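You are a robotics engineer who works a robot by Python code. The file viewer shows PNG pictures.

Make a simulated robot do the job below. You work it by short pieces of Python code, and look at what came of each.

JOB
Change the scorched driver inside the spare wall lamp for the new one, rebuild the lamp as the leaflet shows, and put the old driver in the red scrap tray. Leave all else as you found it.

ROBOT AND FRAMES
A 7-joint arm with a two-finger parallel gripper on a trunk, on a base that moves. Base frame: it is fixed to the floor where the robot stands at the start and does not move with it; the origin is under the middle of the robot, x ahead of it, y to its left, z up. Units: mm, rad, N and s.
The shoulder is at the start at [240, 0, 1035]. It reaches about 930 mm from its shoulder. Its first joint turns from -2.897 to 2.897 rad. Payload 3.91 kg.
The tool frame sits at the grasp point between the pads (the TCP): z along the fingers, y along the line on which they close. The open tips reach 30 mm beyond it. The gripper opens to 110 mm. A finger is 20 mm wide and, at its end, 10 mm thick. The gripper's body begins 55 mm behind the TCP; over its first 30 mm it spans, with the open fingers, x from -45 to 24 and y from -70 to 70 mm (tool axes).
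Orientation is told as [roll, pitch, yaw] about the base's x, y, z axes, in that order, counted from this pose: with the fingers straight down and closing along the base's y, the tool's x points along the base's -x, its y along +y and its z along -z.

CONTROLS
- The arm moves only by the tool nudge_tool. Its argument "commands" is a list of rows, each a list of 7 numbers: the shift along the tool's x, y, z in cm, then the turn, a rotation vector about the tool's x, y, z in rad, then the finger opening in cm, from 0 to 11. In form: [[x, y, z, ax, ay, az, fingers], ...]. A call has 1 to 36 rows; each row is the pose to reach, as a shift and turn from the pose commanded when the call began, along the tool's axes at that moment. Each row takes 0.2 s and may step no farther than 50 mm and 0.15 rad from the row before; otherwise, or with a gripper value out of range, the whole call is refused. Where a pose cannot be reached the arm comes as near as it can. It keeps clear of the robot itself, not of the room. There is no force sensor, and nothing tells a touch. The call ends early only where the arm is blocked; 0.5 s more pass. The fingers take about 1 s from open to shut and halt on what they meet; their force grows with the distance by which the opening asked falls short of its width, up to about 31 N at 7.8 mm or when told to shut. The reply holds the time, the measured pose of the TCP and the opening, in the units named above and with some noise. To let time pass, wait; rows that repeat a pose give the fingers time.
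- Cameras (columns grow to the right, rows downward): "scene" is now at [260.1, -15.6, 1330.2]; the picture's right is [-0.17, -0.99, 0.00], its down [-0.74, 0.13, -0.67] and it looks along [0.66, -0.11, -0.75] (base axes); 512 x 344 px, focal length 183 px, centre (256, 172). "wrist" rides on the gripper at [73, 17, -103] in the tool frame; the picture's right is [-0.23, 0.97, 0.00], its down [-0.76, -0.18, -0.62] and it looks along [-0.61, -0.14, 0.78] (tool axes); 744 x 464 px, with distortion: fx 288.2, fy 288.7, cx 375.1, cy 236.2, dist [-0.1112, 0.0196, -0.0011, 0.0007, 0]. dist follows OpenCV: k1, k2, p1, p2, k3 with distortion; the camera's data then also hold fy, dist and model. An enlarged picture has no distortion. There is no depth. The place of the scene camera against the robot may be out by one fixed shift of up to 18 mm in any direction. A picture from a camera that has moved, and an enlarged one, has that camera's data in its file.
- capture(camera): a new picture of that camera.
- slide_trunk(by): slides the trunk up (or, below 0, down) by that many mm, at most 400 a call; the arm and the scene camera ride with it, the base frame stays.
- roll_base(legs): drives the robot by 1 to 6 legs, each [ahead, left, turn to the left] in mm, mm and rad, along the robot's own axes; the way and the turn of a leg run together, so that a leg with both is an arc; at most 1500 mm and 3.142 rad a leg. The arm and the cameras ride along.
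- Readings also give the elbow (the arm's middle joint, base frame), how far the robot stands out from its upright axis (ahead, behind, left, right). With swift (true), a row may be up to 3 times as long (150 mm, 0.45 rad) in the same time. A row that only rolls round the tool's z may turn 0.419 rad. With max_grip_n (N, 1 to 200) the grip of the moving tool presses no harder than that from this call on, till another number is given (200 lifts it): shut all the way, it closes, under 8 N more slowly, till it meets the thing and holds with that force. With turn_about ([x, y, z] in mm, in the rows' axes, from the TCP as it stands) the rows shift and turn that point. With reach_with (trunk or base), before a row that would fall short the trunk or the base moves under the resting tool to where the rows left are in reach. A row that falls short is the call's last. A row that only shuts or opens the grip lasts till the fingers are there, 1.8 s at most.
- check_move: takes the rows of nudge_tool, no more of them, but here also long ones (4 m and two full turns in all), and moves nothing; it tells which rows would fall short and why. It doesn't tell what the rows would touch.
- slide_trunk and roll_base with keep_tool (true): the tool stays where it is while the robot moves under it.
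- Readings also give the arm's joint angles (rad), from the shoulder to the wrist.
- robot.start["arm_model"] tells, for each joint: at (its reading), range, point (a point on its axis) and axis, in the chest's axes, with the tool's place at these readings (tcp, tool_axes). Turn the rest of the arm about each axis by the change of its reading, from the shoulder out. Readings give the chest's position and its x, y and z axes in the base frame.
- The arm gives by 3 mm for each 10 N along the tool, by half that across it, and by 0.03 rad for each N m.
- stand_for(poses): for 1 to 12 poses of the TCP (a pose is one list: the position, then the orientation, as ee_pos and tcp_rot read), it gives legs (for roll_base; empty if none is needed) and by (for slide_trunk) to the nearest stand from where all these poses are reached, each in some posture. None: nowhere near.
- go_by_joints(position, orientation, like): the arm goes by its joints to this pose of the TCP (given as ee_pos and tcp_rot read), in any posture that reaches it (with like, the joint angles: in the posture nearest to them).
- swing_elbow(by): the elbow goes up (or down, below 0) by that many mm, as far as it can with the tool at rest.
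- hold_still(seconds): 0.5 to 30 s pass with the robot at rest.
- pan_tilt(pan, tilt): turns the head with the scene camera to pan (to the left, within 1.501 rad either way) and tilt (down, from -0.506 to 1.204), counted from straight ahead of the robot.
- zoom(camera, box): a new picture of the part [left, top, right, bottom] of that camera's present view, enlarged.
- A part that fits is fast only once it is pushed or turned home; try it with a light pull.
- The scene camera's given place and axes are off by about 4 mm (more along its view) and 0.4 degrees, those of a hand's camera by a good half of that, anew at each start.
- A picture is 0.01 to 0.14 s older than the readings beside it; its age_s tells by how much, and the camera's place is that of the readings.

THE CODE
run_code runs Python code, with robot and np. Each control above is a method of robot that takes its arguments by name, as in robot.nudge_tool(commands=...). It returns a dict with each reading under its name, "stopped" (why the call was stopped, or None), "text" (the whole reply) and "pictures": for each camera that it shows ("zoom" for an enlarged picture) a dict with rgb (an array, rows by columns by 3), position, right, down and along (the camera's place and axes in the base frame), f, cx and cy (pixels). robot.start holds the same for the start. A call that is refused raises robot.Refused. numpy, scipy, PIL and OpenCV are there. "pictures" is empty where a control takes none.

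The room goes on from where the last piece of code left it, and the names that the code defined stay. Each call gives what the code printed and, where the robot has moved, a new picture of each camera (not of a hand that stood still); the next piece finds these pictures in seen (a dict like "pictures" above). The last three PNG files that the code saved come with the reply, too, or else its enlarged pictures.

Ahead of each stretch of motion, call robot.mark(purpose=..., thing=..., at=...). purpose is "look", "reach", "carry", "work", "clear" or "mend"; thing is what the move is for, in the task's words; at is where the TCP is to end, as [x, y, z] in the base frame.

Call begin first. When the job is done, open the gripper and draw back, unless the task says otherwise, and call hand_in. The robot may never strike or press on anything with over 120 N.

Request:
begin()

```text
The code runs in /workdir/runs/start0.
clock: 0.0
ee_pos: [521.3, 191.9, 1165.8]
tcp_rot: [0.0, -0.001, 0.0]
grip_width: 110.3
joint angles: [0.51, 2.007, -0.904, 1.892, -0.888, 1.979, -1.457]
elbow: [532.6, -130.8, 1208.2]
trunk travel left (down, up): [-550.0, 132.0]
robot x, y, heading: [1.5, -1.9, -0.001]
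stands out: [606.0, 340.0, 340.0, 340.0]
chest position: [139.6, -0.3, 1034.7]
chest axes: [[1.0, 0.0, 0.0], [0.0, 1.0, 0.0], [0.0, 0.0, 1.0]]
head pan, tilt: [-0.173, 0.843]
at 0 s; pictures: scene, wrist
```

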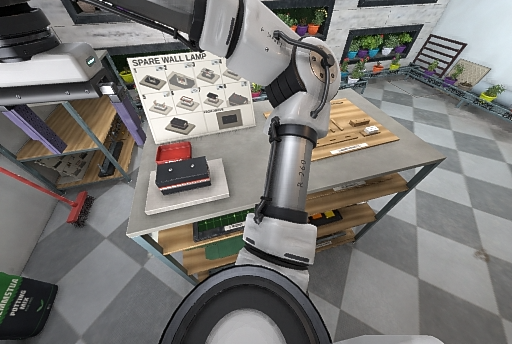

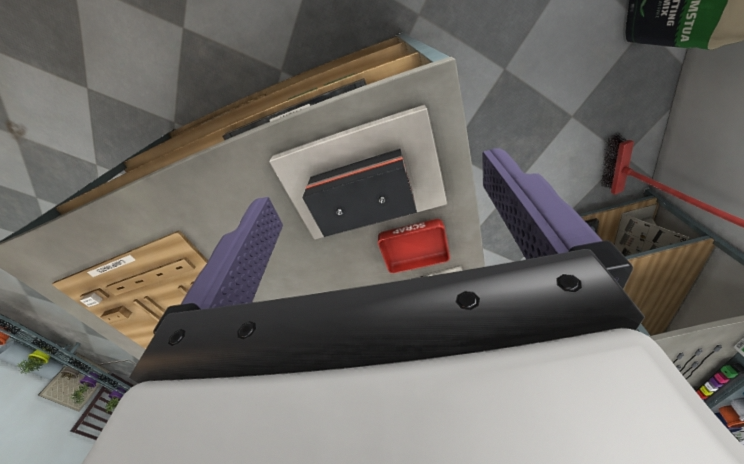

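```python
import numpy as np
from PIL import Image
print({k:v for k,v in robot.start.items() if k not in('pictures','text')})
def sv(p,name):
    Image.fromarray(p['rgb']).save(name)
r=robot.zoom(camera='scene',box=[120,45,265,145]); sv(r['pictures']['zoom'],'a.png'); print(r['pictures']['zoom']['rgb'].shape)
r=robot.zoom(camera='scene',box=[135,135,245,220]); sv(r['pictures']['zoom'],'b.png')
r=robot.zoom(camera='scene',box=[300,85,410,170]); sv(r['pictures']['zoom'],'c.png')
```

```text
{'stopped': None, 'clock': 0.0, 'ee_pos': [521.3, 191.9, 1165.8], 'tcp_rot': [0.0, -0.001, 0.0], 'grip_width': 110.3, 'joint angles': [0.51, 2.007, -0.904, 1.892, -0.888, 1.979, -1.457], 'elbow': [532.6, -130.8, 1208.2], 'trunk travel left (down, up)': [-550.0, 132.0], 'robot x, y, heading': [1.5, -1.9, -0.001], 'stands out': [606.0, 340.0, 340.0, 340.0], 'chest position': [139.6, -0.3, 1034.7], 'chest axes': [[1.0, 0.0, 0.0], [0.0, 1.0, 0.0], [0.0, 0.0, 1.0]], 'head pan, tilt': [-0.173, 0.843], 'arm_model': {'at': [0.50946, 2.00783, -0.90338, 1.89211, -0.8882, 1.9799, -1.45787], 'range': [[-2.86234, 2.86234], [-1.15192, 2.16421], [-2.56563, 2.56563], [0.03491, 2.56563], [-2.86234, 2.86234], [-2.00713, 2.00713], [-3.00197, 3.00197]], 'point': [[100.0, 0.0, 100.0], [100.0, 0.0, 0.0], [185.4, -47.7, 45.7], [390.2, -130.4, 172.2], [406.5, -31.1, 238.5], [381.2, 192.0, 336.0], [381.2, 192.0, 266.0]], 'axis': [[0.0, 0.0, -1.0], [-0.4878, -0.873, 0.0], [0.7909, -0.4419, 0.4233], [-0.5922, -0.3782, 0.7115], [-0.1033, 0.9113, 0.3985], [-0.9937, -0.1125, -0.0003], [0.0002, 0.0007, -1.0]], 'slides': [False, False, False, False, False, False, False], 'tcp': [381.2, 192.1, 131.0], 'tool_axes': [[-1.0, 0.0001, -0.0002], [0.0001, 1.0, 0.0007], [0.0002, 0.0007, -1.0]]}}
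(344, 512, 3)
at 0 s; pictures: a.png, b.png, c.png
```

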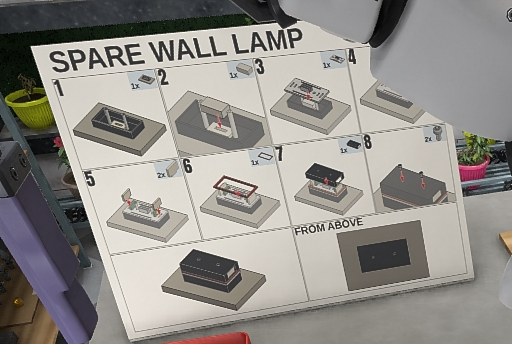

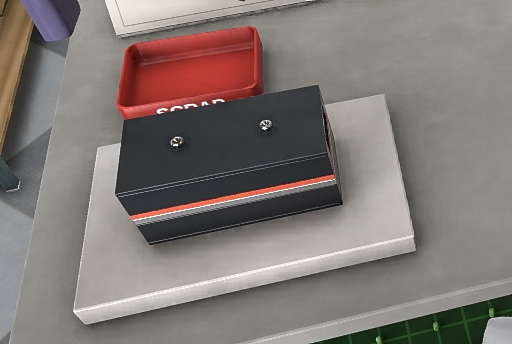

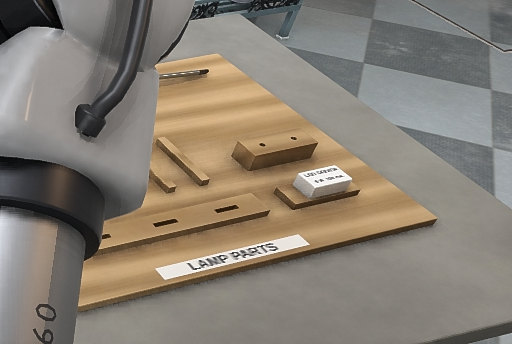

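```python
def zs(cam,box,name,scale=2):
    r=robot.zoom(camera=cam,box=box); p=r['pictures']['zoom']
    im=Image.fromarray(p['rgb']); 
    if scale!=1: im=im.resize((int(im.width*scale),int(im.height*scale)),Image.LANCZOS)
    im.save(name); return p
p=zs('scene',[130,60,200,107],'a.png')
p=zs('scene',[185,55,255,102],'b.png')
p=zs('scene',[138,85,208,132],'c.png')
```

```text
at 0 s; pictures: a.png, b.png, c.png
```

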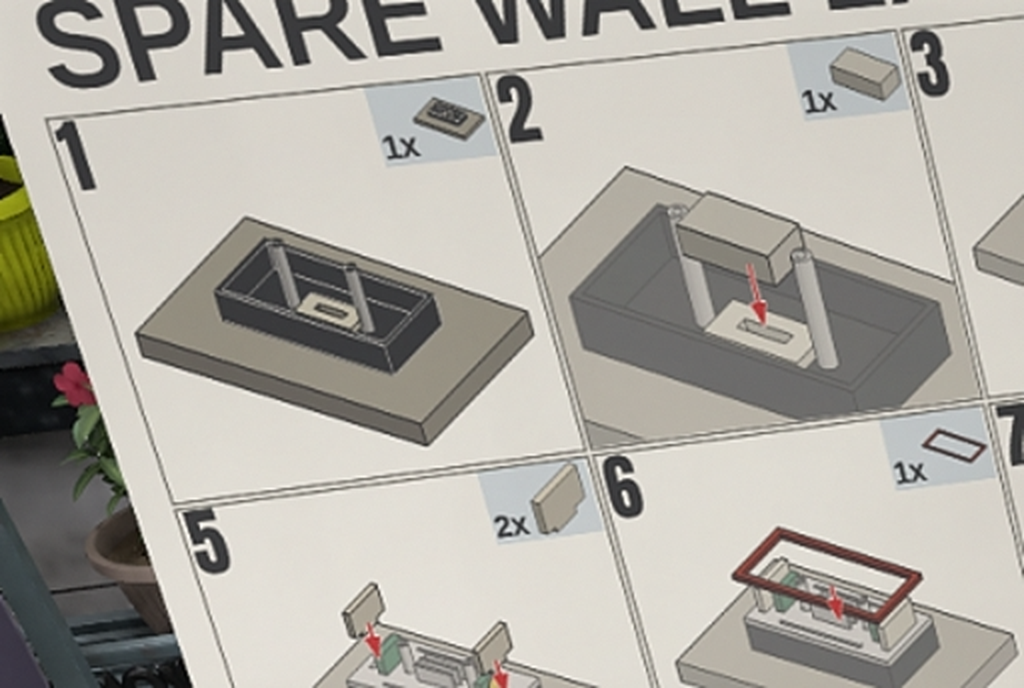

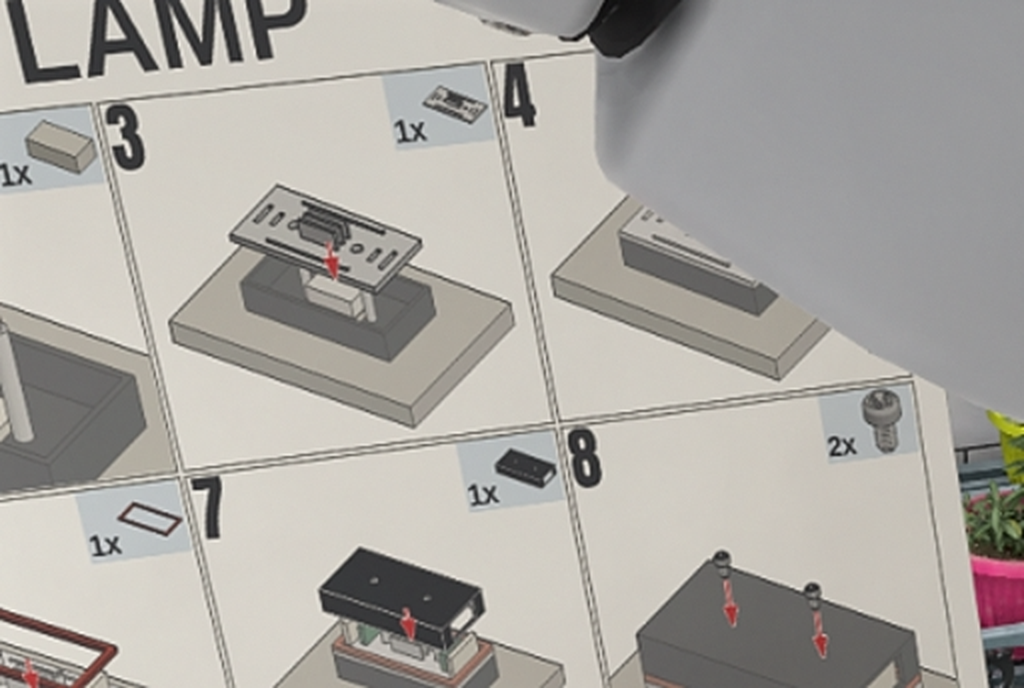

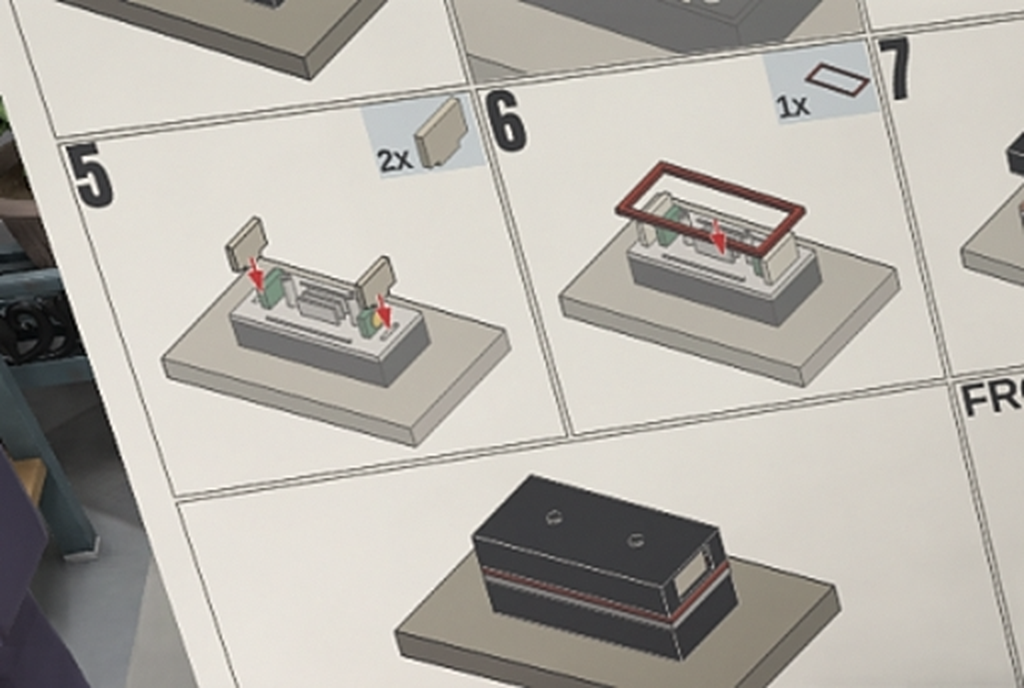

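```python
p=zs('wrist',[270,100,470,260],'a.png',1.4)
print({k:v for k,v in p.items() if k!='rgb'}, p['rgb'].shape)
p=zs('wrist',[40,220,230,360],'b.png',1.4)
p=zs('scene',[190,85,260,132],'c.png')
print({k:v for k,v in robot.start['pictures']['wrist'].items() if k!='rgb'})
print({k:v for k,v in robot.start['pictures']['scene'].items() if k!='rgb'})
```

```text
{'position': array([ 449.5,  208.1, 1269.4]), 'right': array([2.271e-01, 9.738e-01, 5.000e-04]), 'down': array([ 0.7604, -0.1776,  0.6247]), 'along': array([ 0.6085, -0.1416, -0.7809]), 'f': 803.8, 'cx': 387.5, 'cy': 394.3, 'age_s': 0.018} (462, 744, 3)
{'position': array([ 449.5,  208.1, 1269.4]), 'right': array([2.271e-01, 9.738e-01, 5.000e-04]), 'down': array([ 0.7604, -0.1776,  0.6247]), 'along': array([ 0.6085, -0.1416, -0.7809]), 'f': 288.2, 'cx': 375.1, 'cy': 236.2, 'fy': 288.7, 'dist': array([-0.1112,  0.0196, -0.0011,  0.0007,  0.    ]), 'model': 'radial', 'age_s': 0.018}
{'position': array([ 260.1,  -15.6, 1330.2]), 'right': array([-0.1714, -0.9852,  0.    ]), 'down': array([-0.7352,  0.1279, -0.6657]), 'along': array([ 0.6559, -0.1141, -0.7462]), 'f': 183.3, 'cx': 256.0, 'cy': 172.0, 'age_s': 0.029}
at 0 s; pictures: a.png, b.png, c.png
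```

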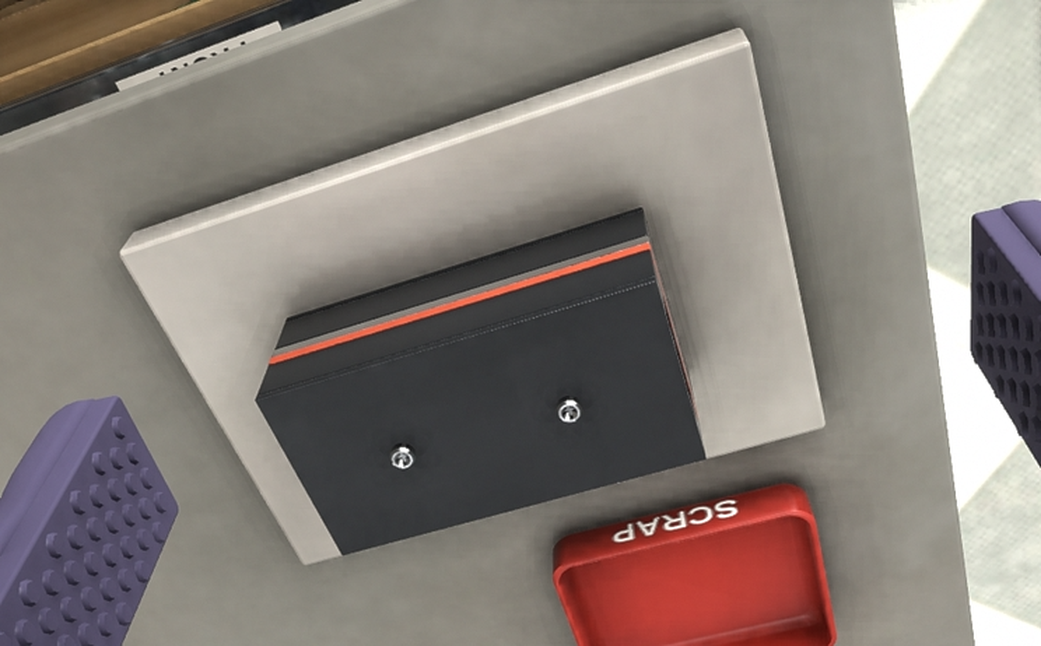

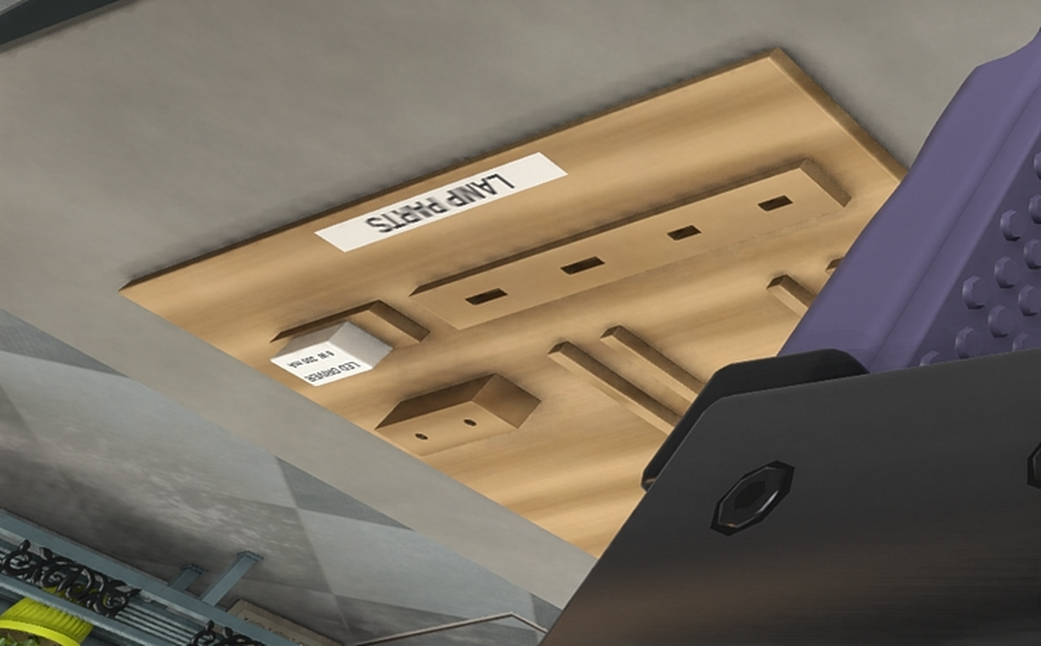

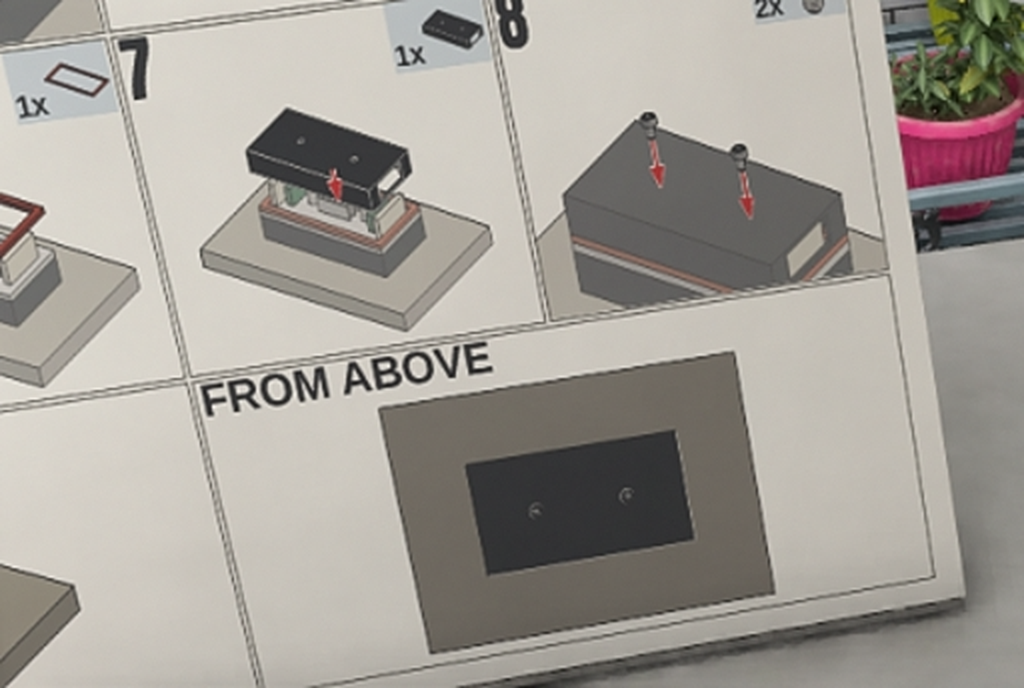

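```python
import cv2, pickle
from scipy.spatial.transform import Rotation as Rot
from PIL import ImageDraw
def ray(p,u,v):
    if 'dist' in p and p['dist'] is not None:
        K=np.array([[p['f'],0,p['cx']],[0,p.get('fy',p['f']),p['cy']],[0,0,1.]])
        x,y=cv2.undistortPointsIter(np.array([[[u,v]]],float),K,np.array(p['dist'],float),None,None,(cv2.TERM_CRITERIA_COUNT|cv2.TERM_CRITERIA_EPS,100,1e-9))[0,0]
    else:
        x=(u-p['cx'])/p['f']; y=(v-p['cy'])/p['f']
    d=np.array(p['along'])+x*np.array(p['right'])+y*np.array(p['down'])
    return np.array(p['position'],float), d/np.linalg.norm(d)
def onz(p,u,v,z):
    o,d=ray(p,u,v); return o+d*(z-o[2])/d[2]
def tri(obs):
    A=np.zeros((3,3));b=np.zeros(3);R=[]
    for p,u,v in obs:
        o,d=ray(p,u,v);M=np.eye(3)-np.outer(d,d);A+=M;b+=M@o;R.append((o,M))
    X=np.linalg.solve(A,b)
    return X,[round(float(np.linalg.norm(M@(X-o))),2) for o,M in R]
def proj(p,X):
    X=np.atleast_2d(np.array(X,float))-np.array(p['position'])
    x=X@np.array(p['right']);y=X@np.array(p['down']);z=X@np.array(p['along'])
    x=x/z;y=y/z
    if 'dist' in p and p['dist'] is not None:
        k1,k2,p1,p2,k3=p['dist'];r2=x*x+y*y;g=1+k1*r2+k2*r2*r2+k3*r2**3
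        x,y=x*g+2*p1*x*y+p2*(r2+2*x*x), y*g+p1*(r2+2*y*y)+2*p2*x*y
        return np.stack([p['f']*x+p['cx'],p['fy']*y+p['cy']],-1).squeeze()
    return np.stack([p['f']*x+p['cx'],p['f']*y+p['cy']],-1).squeeze()
P={}
def Z(cam,box,key,scale=1,save=True):
    p=robot.zoom(camera=cam,box=[float(b) for b in box])['pictures']['zoom']; P[key]=p
    if save:
        im=Image.fromarray(p['rgb'])
        if scale!=1: im=im.resize((int(im.width*scale),int(im.height*scale)),Image.LANCZOS)
        im.save(key+'.png')
    return p
np.set_printoptions(precision=2,suppress=True,linewidth=150)
Z('scene',[140,140,235,215],'s0',2)
Z('wrist',[260,95,470,280],'w0',1.5)
Z('scene',[305,90,405,165],'s1',2)
```

```text
at 0 s; pictures: s0.png, w0.png, s1.png
```

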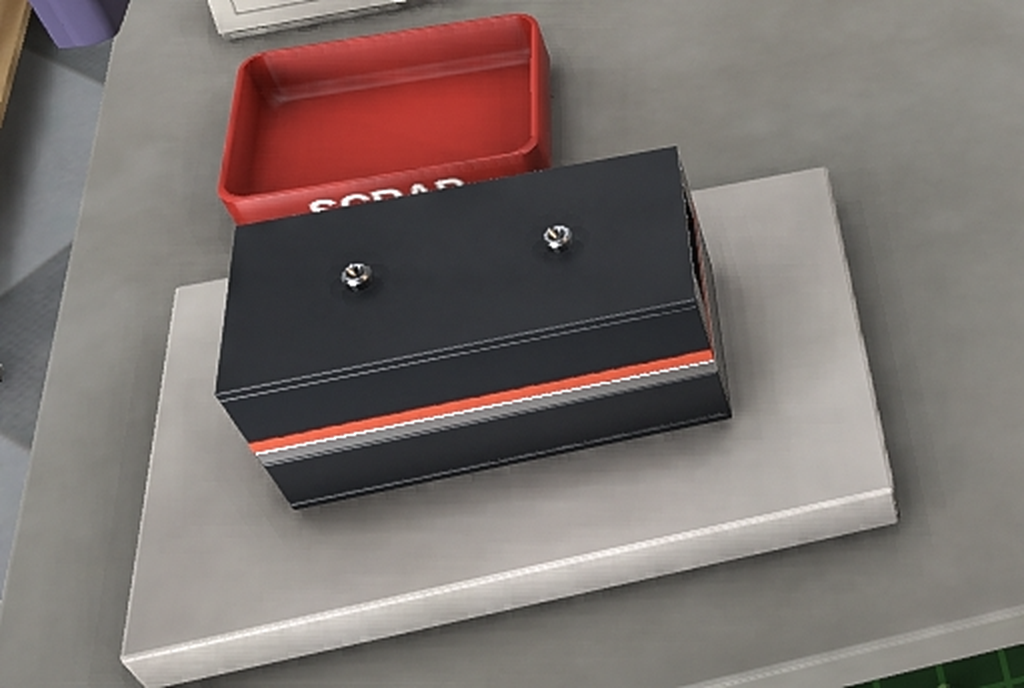

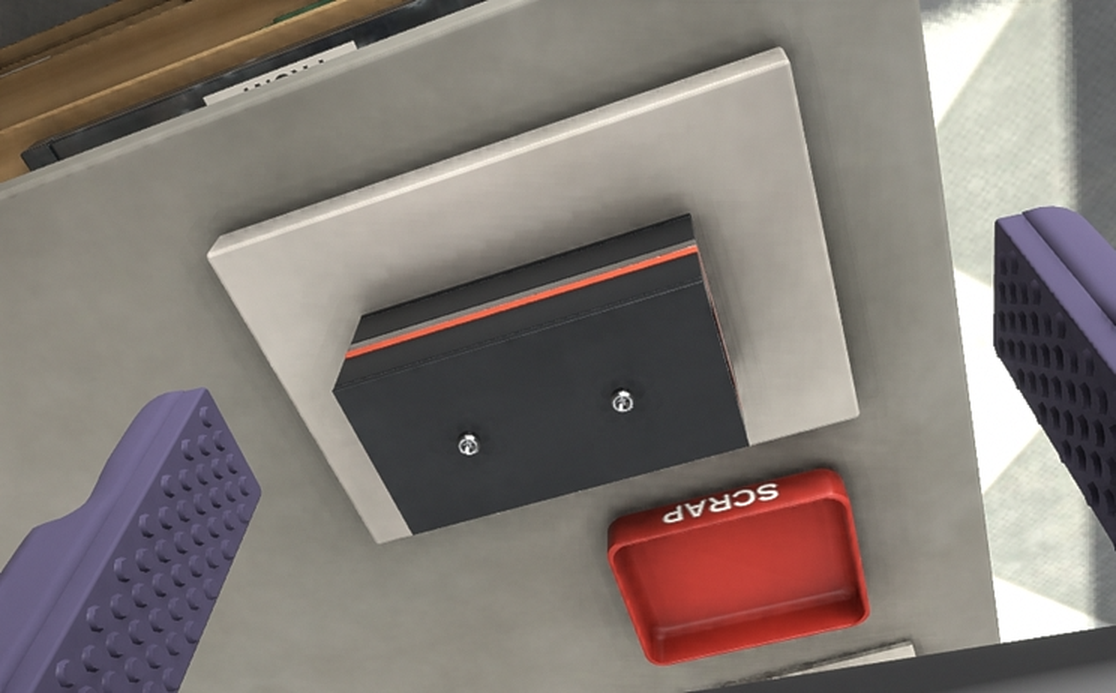

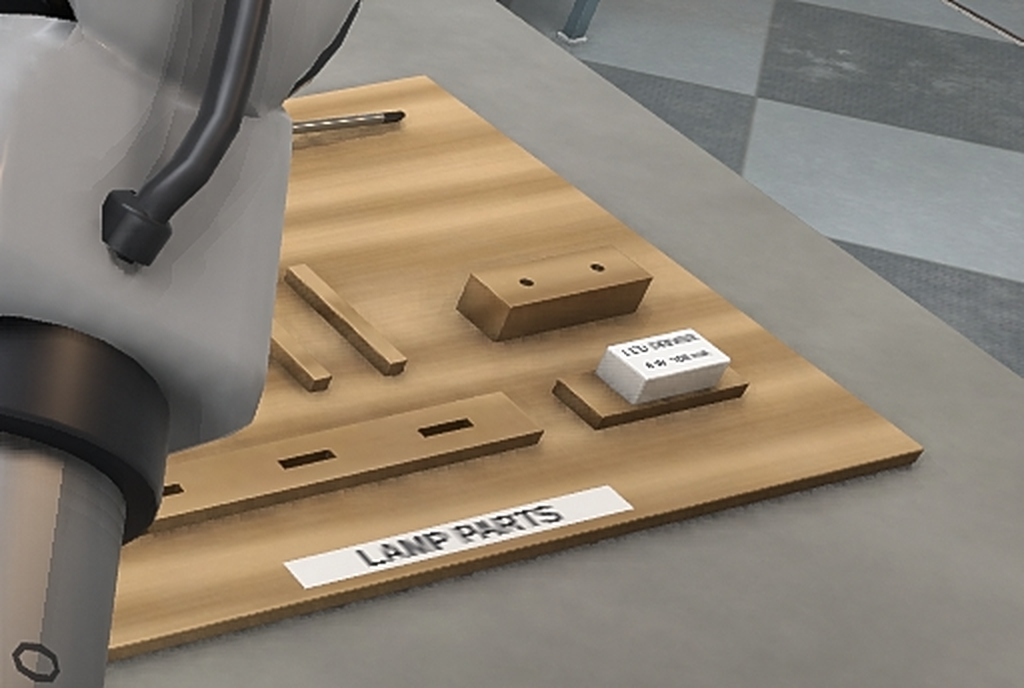

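```python
s0,w0,s1=P['s0'],P['w0'],P['s1']
pairs={'scrL':((356,273),(622,402)),'scrR':((557,235),(468,445)),'cNL':((217,394),(703,280)),'cNR':((695,299),(334,390)),'cFL':((236,226),(749,445)),'cFR':((677,147),(413,534)),
'bNL':((122,659),(788,60)),'bNR':((892,490),(208,256)),'bFL':((176,288),(858,414)),'bFR':((826,168),(378,543)),'hNL':((294,509),(690,213)),'hNR':((731,417),(361,315)),'bNRbot':((897,521),(219,235))}
for k,(a,b) in pairs.items():
    print(k,*tri([(s0,a[0]/2,a[1]/2),(w0,b[0]/1.5,b[1]/1.5)]))
Z('wrist',[40,220,230,360],'w1',1.4,False)
w1=P['w1']
for k,(a,b) in {'boardNR':((923,450),(120,291)),'h1':((526,283),(470,423)),'h2':((598,267),(421,437)),'slot4':((446,428),(486,297)),'slot3':((307,459),(582,266))}.items():
    print(k,*tri([(s1,a[0]/2,a[1]/2),(w1,b[0]/1.4,b[1]/1.4)]))
```

```text
scrL [654.09 168.9  936.19] [3.04, 3.04]
scrR [659.42 106.9  936.63] [3.2, 3.2]
cNL [614.98 206.26 931.27] [3.31, 3.31]
cNR [626.98  63.94 932.77] [3.58, 3.58]
cFL [687.36 212.71 931.52] [2.98, 2.98]
cFR [699.52  69.83 932.34] [3.07, 3.07]
bNL [566.86 249.94 870.19] [3.5, 3.5]
bNR [588.21  11.97 870.84] [3.55, 3.55]
bFL [724.62 264.07 869.95] [3.09, 3.09]
bFR [746.89  25.55 869.82] [3.19, 3.19]
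hNL [614.68 205.88 870.94] [3.35, 3.35]
hNR [626.28  63.67 872.96] [3.59, 3.59]
bNRbot [586.62  12.42 854.49] [3.96, 3.96]
boardNR [ 736.25 -681.11  866.89] [5.24, 5.24]
h1 [ 858.9  -555.44  887.36] [4.48, 4.48]
h2 [ 863.88 -594.56  888.02] [4.9, 4.9]
slot4 [ 778.68 -477.22  874.41] [4.49, 4.49]
slot3 [ 769.63 -408.53  874.03] [4.34, 4.34]
at 0 s; pictures: 014_zoom.png
```

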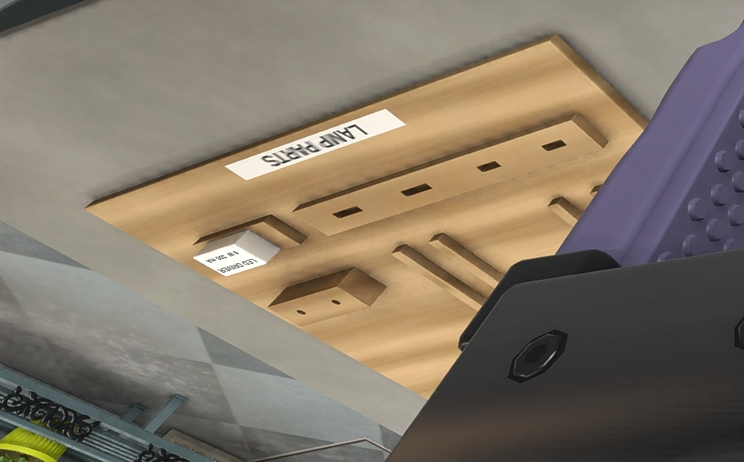

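```python
sc=robot.start['pictures']['scene']
for uv in [(127,235),(446,157),(200,216),(350,181)]: print(onz(sc,*uv,853))
print('tip',onz(s1,403/2,117/2,875), 'board far',onz(s1,424/2,76/2,864))
Z('scene',[110,190,290,310],'a',2)
Z('scene',[290,130,470,300],'b',2)
Z('scene',[240,85,340,152],'c',2)
```

```text
[516.48 289.42 853.  ]
[ 631.53 -806.04  853.  ]
[540.2   99.01 853.  ]
[ 585.98 -391.2   853.  ]
tip [1044.35 -596.11  875.  ] board far [1105.95 -645.35  864.  ]
at 0 s; pictures: a.png, b.png, c.png
```

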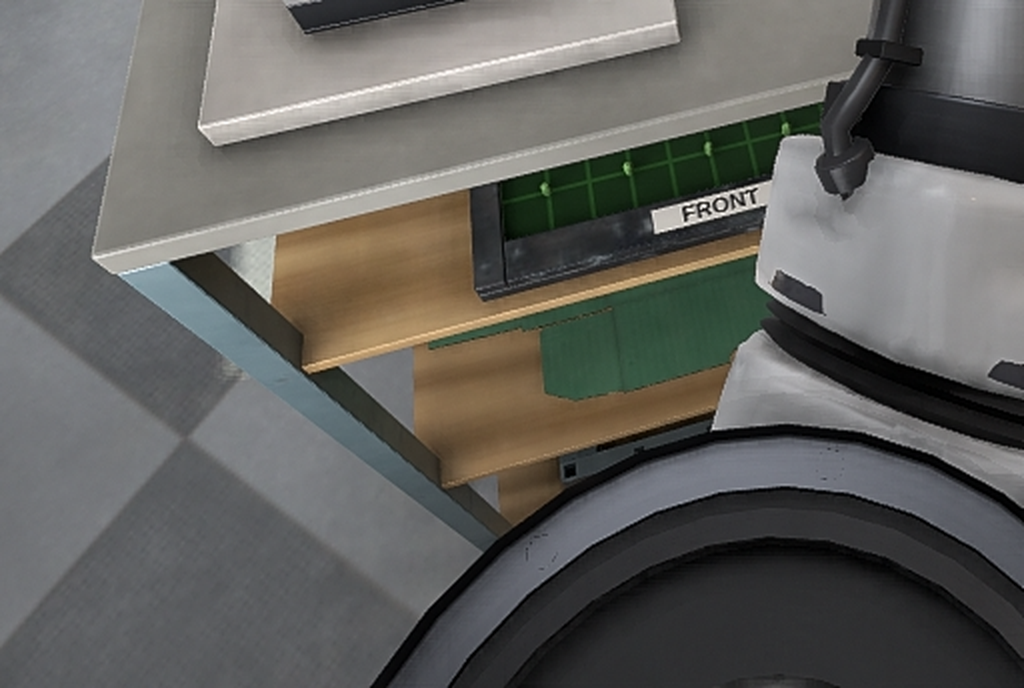

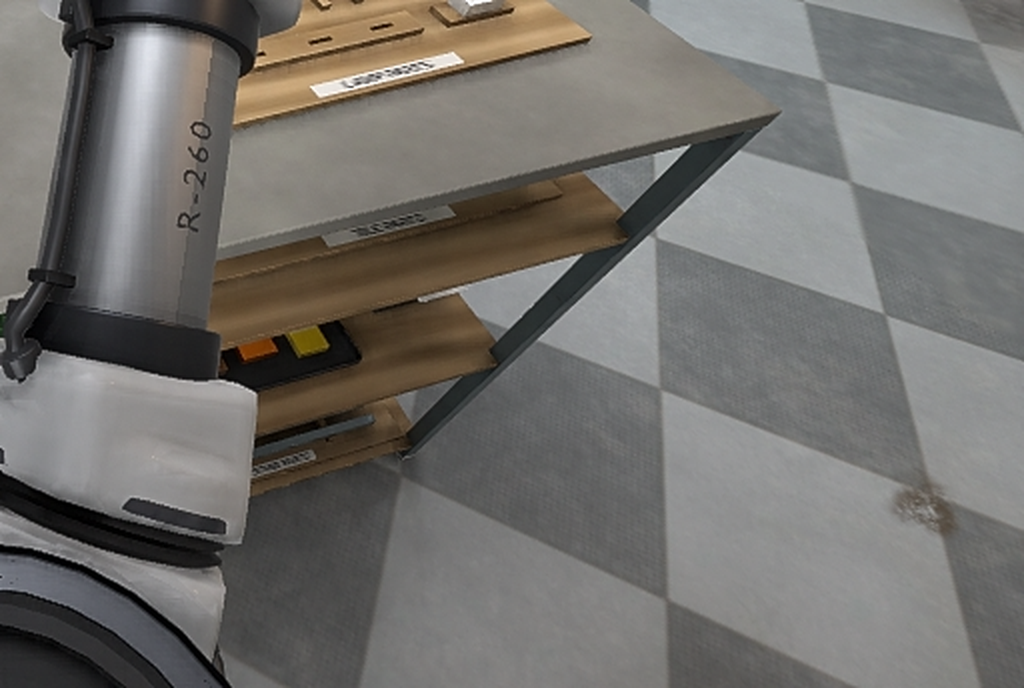

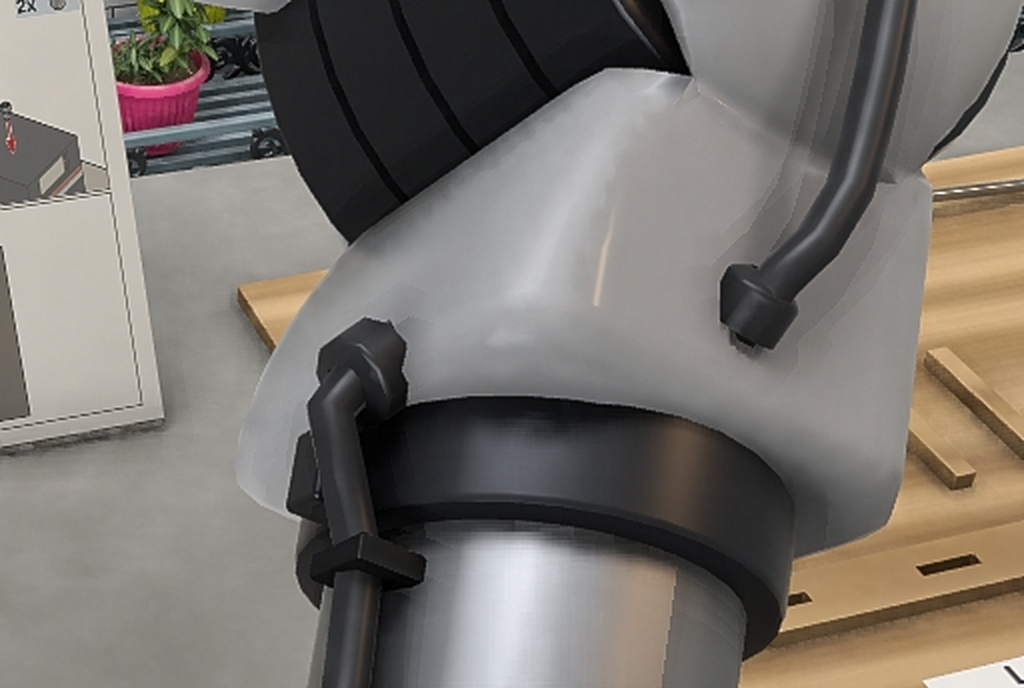

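```python
LOG=[]
def show(r):
    global last
    last=r
    print('t',r['clock'],'pos',r['ee_pos'],'rot',r['tcp_rot'],'grip',r['grip_width'],'stop',r['stopped'])
    print('  q',r['joint angles'],'elbow',r['elbow'],'chest',r['chest position'])
robot.mark(purpose='reach',thing='spare wall lamp',at=[521,192,1166])
r=robot.roll_base(legs=[[140,-210,0]],keep_tool=True); show(r); print(r['text'])
```

```text
t 5.6 pos [522.5, 191.7, 1166.9] rot [0.0, -0.001, 0.0] grip 110.3 stop None
  q [-0.204, 2.162, -1.166, 1.641, -0.922, 1.861, -1.073] elbow [656.7, -117.9, 1247.4] chest [282.8, -210.1, 1034.8]
clock: 5.6
ee_pos: [522.5, 191.7, 1166.9]
tcp_rot: [0.0, -0.001, 0.0]
grip_width: 110.3
joint angles: [-0.204, 2.162, -1.166, 1.641, -0.922, 1.861, -1.073]
elbow: [656.7, -117.9, 1247.4]
trunk travel left (down, up): [-550.0, 132.0]
robot x, y, heading: [139.6, -211.9, 0.002]
stands out: [595.0, 340.0, 472.0, 340.0]
chest position: [282.8, -210.1, 1034.8]
chest axes: [[1.0, 0.0, -0.0002], [0.0, 1.0, 0.0002], [0.0002, -0.0002, 1.0]]
head pan, tilt: [-0.173, 0.843]
at 6 s; pictures: scene, wrist
```

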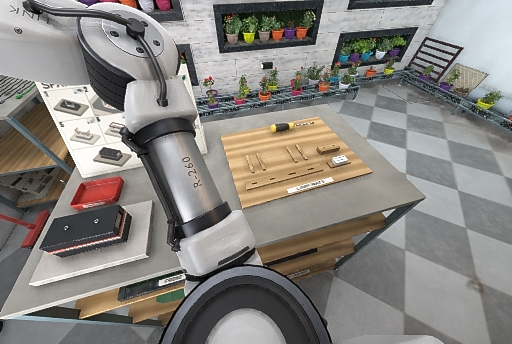

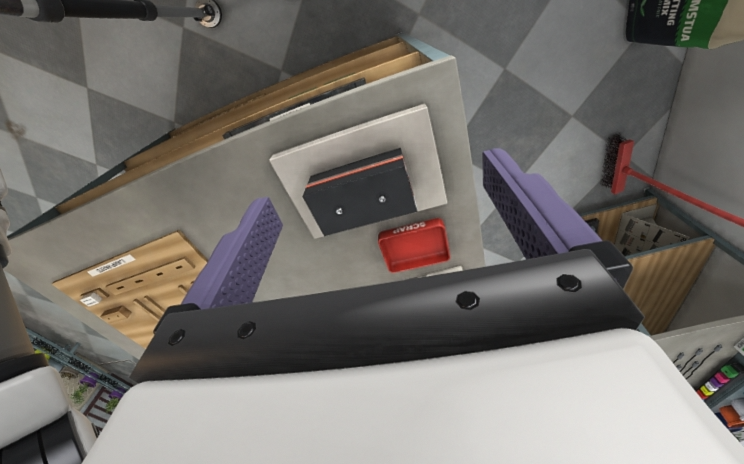

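```python
Z('scene',[220,110,380,215],'s2',2)
Z('scene',[255,105,335,145],'s3',2)
Z('scene',[35,190,145,270],'s4',2)
```

```text
at 6 s; pictures: s2.png, s3.png, s4.png
```

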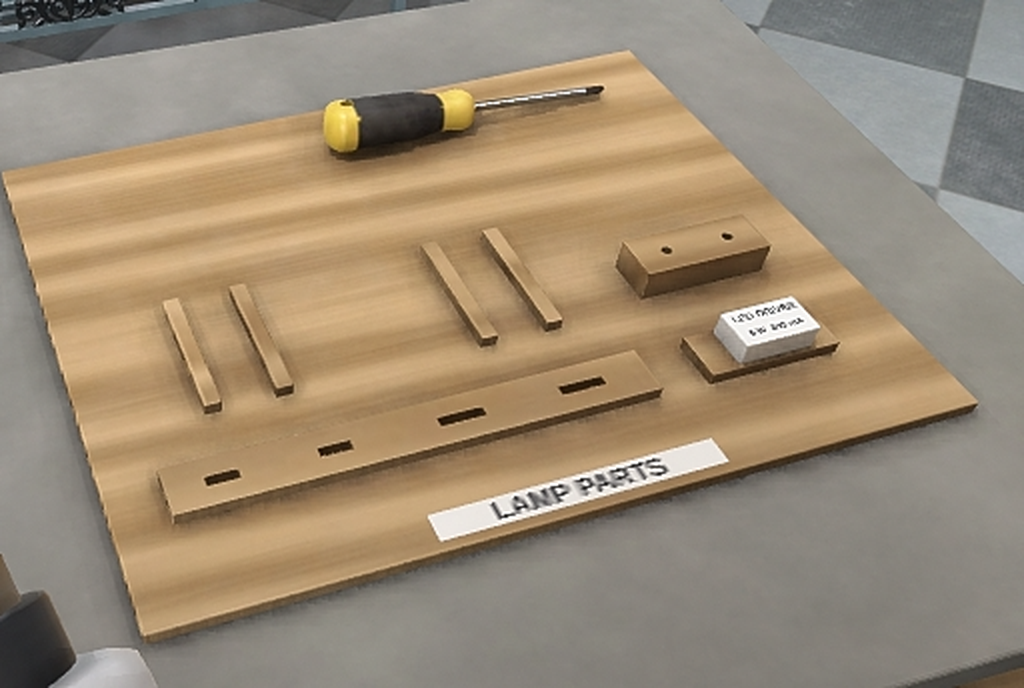

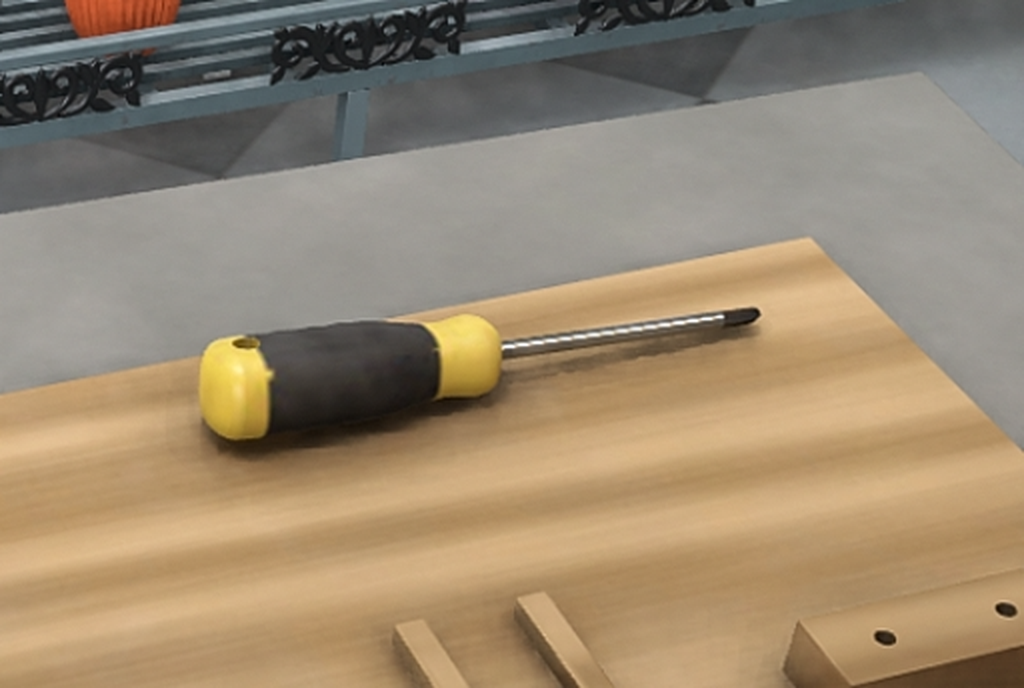

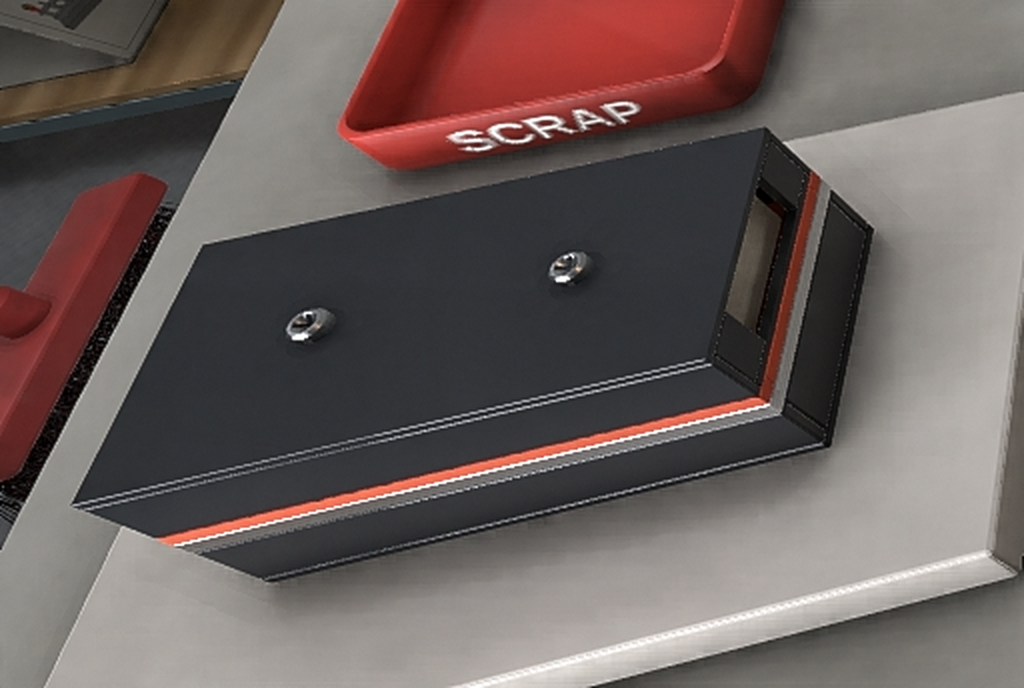

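```python
R0=np.diag([-1.,1,-1])
def RM(rpy): return Rot.from_euler('xyz',rpy).as_matrix()@R0
def RY(yaw): return RM([0,0,yaw])
def rpy(R): return Rot.from_matrix(R@R0.T).as_euler('xyz')
am=robot.start['arm_model']
def fk(q,chest,axes=np.eye(3)):
    T=np.eye(4)
    pts=[]
    for i in range(7):
        a=np.array(am['axis'][i]);a=a/np.linalg.norm(a);p=np.array(am['point'][i])
        pts.append(T[:3,:3]@p+T[:3,3])
        Rr=Rot.from_rotvec(a*(q[i]-am['at'][i])).as_matrix()
        M=np.eye(4);M[:3,:3]=Rr;M[:3,3]=p-Rr@p
        T=T@M
    return np.array(chest)+T[:3,:3]@np.array(am['tcp'])+T[:3,3], T[:3,:3]@np.array(am['tool_axes']).T, np.array(pts)+np.array(chest)
print(fk(last['joint angles'],last['chest position'])[0])
rs=[robot.capture(camera='wrist') for i in range(6)]
for r in rs: print(r['clock'],r['ee_pos'],r['tcp_rot'],r['grip_width'],r['pictures']['wrist']['position'],r['pictures']['wrist']['along']*100)
print(rs[0].keys())
```

```text
[ 524.32  191.89 1165.77]
Traceback (most recent call last):
  File "code9", line 19, in <module>
    for r in rs: print(r['clock'],r['ee_pos'],r['tcp_rot'],r['grip_width'],r['pictures']['wrist']['position'],r['pictures']['wrist']['along']*100)
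                       ~^^^^^^^^^
KeyError: 'clock'
at 6 s; pictures: none, as the robot has not moved
```

```python
print(rs[0].keys(), rs[0]['text'])
for r in rs: print(r['pictures']['wrist']['position'],r['pictures']['wrist']['along']*100)
r=robot.check_move(commands=[[0,0,0,0,0,0,11]]); print(r)
```

```text
dict_keys(['stopped', 'text', 'taken', 'pictures']) taken
[ 449.8  208.8 1268.9] [ 60.76 -14.16 -78.15]
[ 449.8  208.8 1268.9] [ 60.76 -14.16 -78.15]
[ 449.8  208.8 1268.9] [ 60.76 -14.16 -78.15]
[ 449.8  208.8 1268.9] [ 60.76 -14.16 -78.15]
[ 449.8  208.8 1268.9] [ 60.76 -14.16 -78.15]
[ 449.8  208.8 1268.9] [ 60.76 -14.16 -78.15]
{'stopped': None, 'text': 'every row is in reach', 'every row is in reach': '', 'pictures': {}}
at 6 s; pictures: scene, wrist
```

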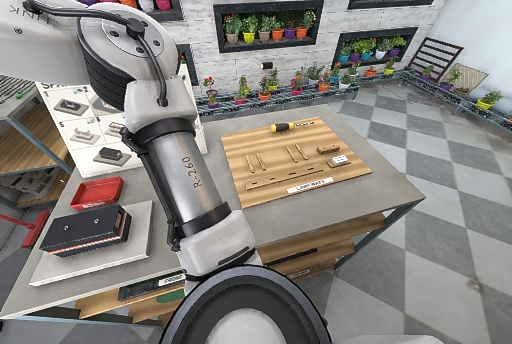

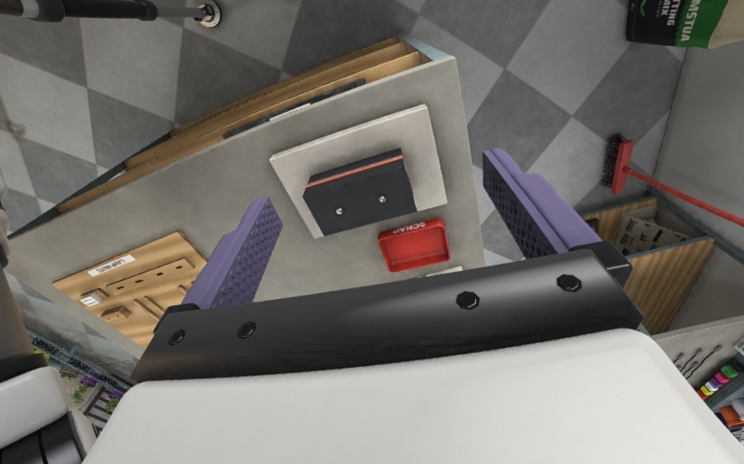

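```python
def camRT(p):
    R=np.stack([p['right'],p['down'],p['along']],1); U,_,Vt=np.linalg.svd(R); return U@Vt,np.array(p['position'],float)
HE=[]
def addHE(r,p):
    Rc,pc=camRT(p); Rt=RM(r['tcp_rot']); HE.append((Rt.T@Rc,Rt.T@(pc-np.array(r['ee_pos']))))
def he():
    return Rot.from_matrix(np.array([h[0] for h in HE])).mean().as_matrix(), np.mean([h[1] for h in HE],0)
addHE(robot.start,robot.start['pictures']['wrist']); addHE(last,rs[0]['pictures']['wrist'])
def tool_of(p):
    Rc,pc=camRT(p); Rtc,ptc=he(); Rt=Rc@Rtc.T; return pc-Rt@ptc,Rt
def wrap(a): return (a+np.pi)%(2*np.pi)-np.pi
def meas(p=None):
    if p is None: p=robot.capture(camera='wrist')['pictures']['wrist']
    t,R=tool_of(p); e=rpy(R); e[2]=CMD[5]+wrap(e[2]-CMD[5]); return np.r_[t,e]
CMD=np.array([0,0,0,0,0,0,110.]); CMD[:6]=meas(); CMD[3:6]=0; print(CMD)
def dense(W,blend):
    W=[np.array(w,float) for w in W]; out=[W[0]]
    for i in range(1,len(W)):
        if i<len(W)-1:
            b=blend[i-1] if np.ndim(blend) else blend
            l0=np.linalg.norm(W[i][:3]-W[i-1][:3]); l1=np.linalg.norm(W[i+1][:3]-W[i][:3])
            if b>0 and l0>1e-6 and l1>1e-6:
                A=W[i]+(W[i-1]-W[i])*min(b/l0,.5); B=W[i]+(W[i+1]-W[i])*min(b/l1,.5)
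                for t in np.linspace(0,1,13): out.append((1-t)**2*A+2*t*(1-t)*W[i]+t*t*B)
                continue
        out.append(W[i])
    return np.array(out)
def plan(W,v=42,w=0.135,blend=30,ramp=2.0,start=None):
    D=dense([CMD if start is None else start]+list(W),blend)
    d=np.diff(D,axis=0)
    c=np.maximum(np.linalg.norm(d[:,:3],axis=1)/v,np.linalg.norm(d[:,3:6],axis=1)/w)+1e-9
    s=np.r_[0,np.cumsum(c)]; S=s[-1]
    n=1
    while True:
        k=np.arange(n)+.5; vel=np.minimum(1,np.minimum(k/ramp,(n-k)/ramp)) if ramp>0 else np.ones(n)
        if vel.sum()>=S-1e-6: break
        n+=1
    ss=np.cumsum(vel)/vel.sum()*S
    return np.stack([np.interp(ss,s,D[:,j]) for j in range(7)],1)
def torows(T,base=None):
    base=CMD if base is None else base
    Rb=RM(base[3:6]); rows=[]; prev=np.zeros(3)
    for t in T:
        dp=Rb.T@(t[:3]-base[:3]); rv=Rot.from_matrix(Rb.T@RM(t[3:6])).as_rotvec(); a=np.linalg.norm(rv)
        if a>1e-9:
            c=[rv*(1+2*np.pi*k/a) for k in(-1,0,1)]; rv=min(c,key=lambda x:np.linalg.norm(x-prev))
        prev=rv
        rows.append([float(x) for x in np.r_[dp/10,rv,np.clip(t[6]/10,0,11)]])
    return rows
def run(T,quiet=False,**kw):
    global CMD,last,M
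    T=np.array(T,float)
    for i in range(0,len(T),36):
        r=robot.nudge_tool(commands=torows(T[i:i+36]),**kw); last=r
        p=r['pictures'].get('wrist') or robot.capture(camera='wrist')['pictures']['wrist']
        addHE(r,p); CMD=T[i:i+36][-1].copy(); M=meas(p); LOG.append((r['clock'],CMD.copy(),M.copy(),r['grip_width'],r['joint angles']))
        if r['stopped']:
            print('STOPPED',r['stopped'],r['text']); break
    if not quiet: print('t',r['clock'],'at',M[:3],'rot',np.round(M[3:],4).tolist(),'err',M[:3]-CMD[:3],np.round((M[3:]-CMD[3:6])*1000,1),'grip',r['grip_width'],'q',r['joint angles'])
    return r
def go(W,v=42,w=0.135,blend=30,ramp=2.0,**kw):
    if np.ndim(W)==1: W=[W]
    return run(plan(W,v,w,blend,ramp),**kw)
def pose(x,y,z,yaw,g,r=0,p=0): return np.array([x,y,z,r,p,yaw,g],float)
def chk(W,**k):
    if np.ndim(W)==1: W=[W]
    T=plan(W,**k); print(len(T),robot.check_move(commands=torows(T[:36]))['text'])
YL=0.085
W=[pose(655,135,1030,YL-np.pi/2,40)]
chk(W)
robot.mark(purpose='reach',thing='right screw of the lamp',at=[655,135,1030])
r=go(W); print(r.keys(), r['pictures'].keys())
```

```text
[ 521.99  192.15 1166.06    0.      0.      0.    110.  ]
14 every row is in reach
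t 9.5 at [ 656.94  133.19 1028.54] rot [-0.0027, 0.0013, -1.4915] err [ 1.94 -1.81 -1.46] [-2.7  1.3 -5.7] grip 40.0 q [0.133, 1.963, -1.319, 1.873, -1.117, 1.674, 0.164]
dict_keys(['stopped', 'text', 'clock', 'ee_pos', 'tcp_rot', 'grip_width', 'joint angles', 'elbow', "joints allow a turn about the tool's z of", 'trunk travel left (down, up)', 'robot x, y, heading', 'stands out', 'chest position', 'chest axes', 'head pan, tilt', 'pictures']) dict_keys([])
at 9 s; pictures: scene, wrist
```

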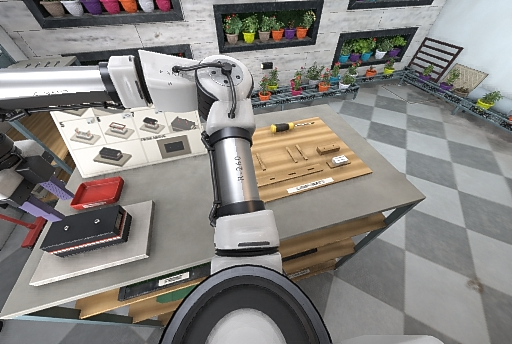

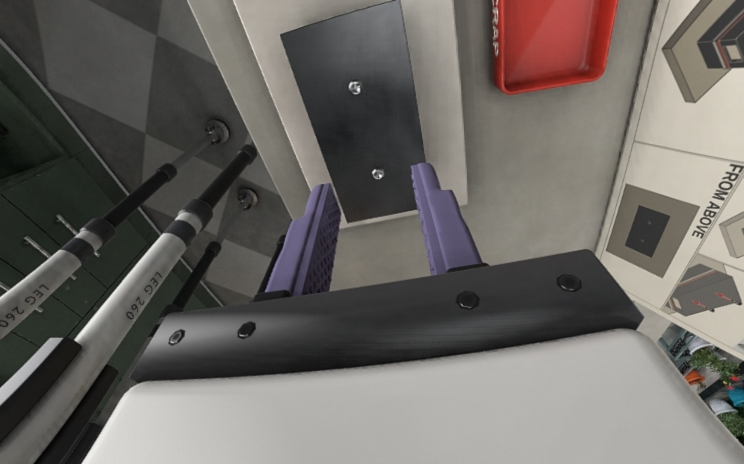

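```python
print(last['text'])
print(meas())
Z('scene',[115,75,185,122],'a',2)
Z('wrist',[270,0,470,230],'w2',1.5)
Z('wrist',[315,70,415,195],'w3',1.5)
```

```text
clock: 9.5
ee_pos: [656.7, 133.0, 1029.1]
tcp_rot: [-0.003, 0.001, -1.492]
grip_width: 40.0
joint angles: [0.133, 1.963, -1.319, 1.873, -1.117, 1.674, 0.164]
elbow: [712.4, -220.0, 1181.4]
joints allow a turn about the tool's z of: [2.793, -3.142]
trunk travel left (down, up): [-550.0, 132.0]
robot x, y, heading: [139.6, -211.9, 0.002]
stands out: [641.0, 340.0, 446.0, 340.0]
chest position: [280.6, -210.5, 1036.3]
chest axes: [[1.0, 0.0, 0.0], [0.0, 1.0, 0.0], [0.0, 0.0, 1.0]]
head pan, tilt: [-0.173, 0.843]
[ 656.94  133.19 1028.54   -0.      0.     -1.49]
at 9 s; pictures: a.png, w2.png, w3.png
```

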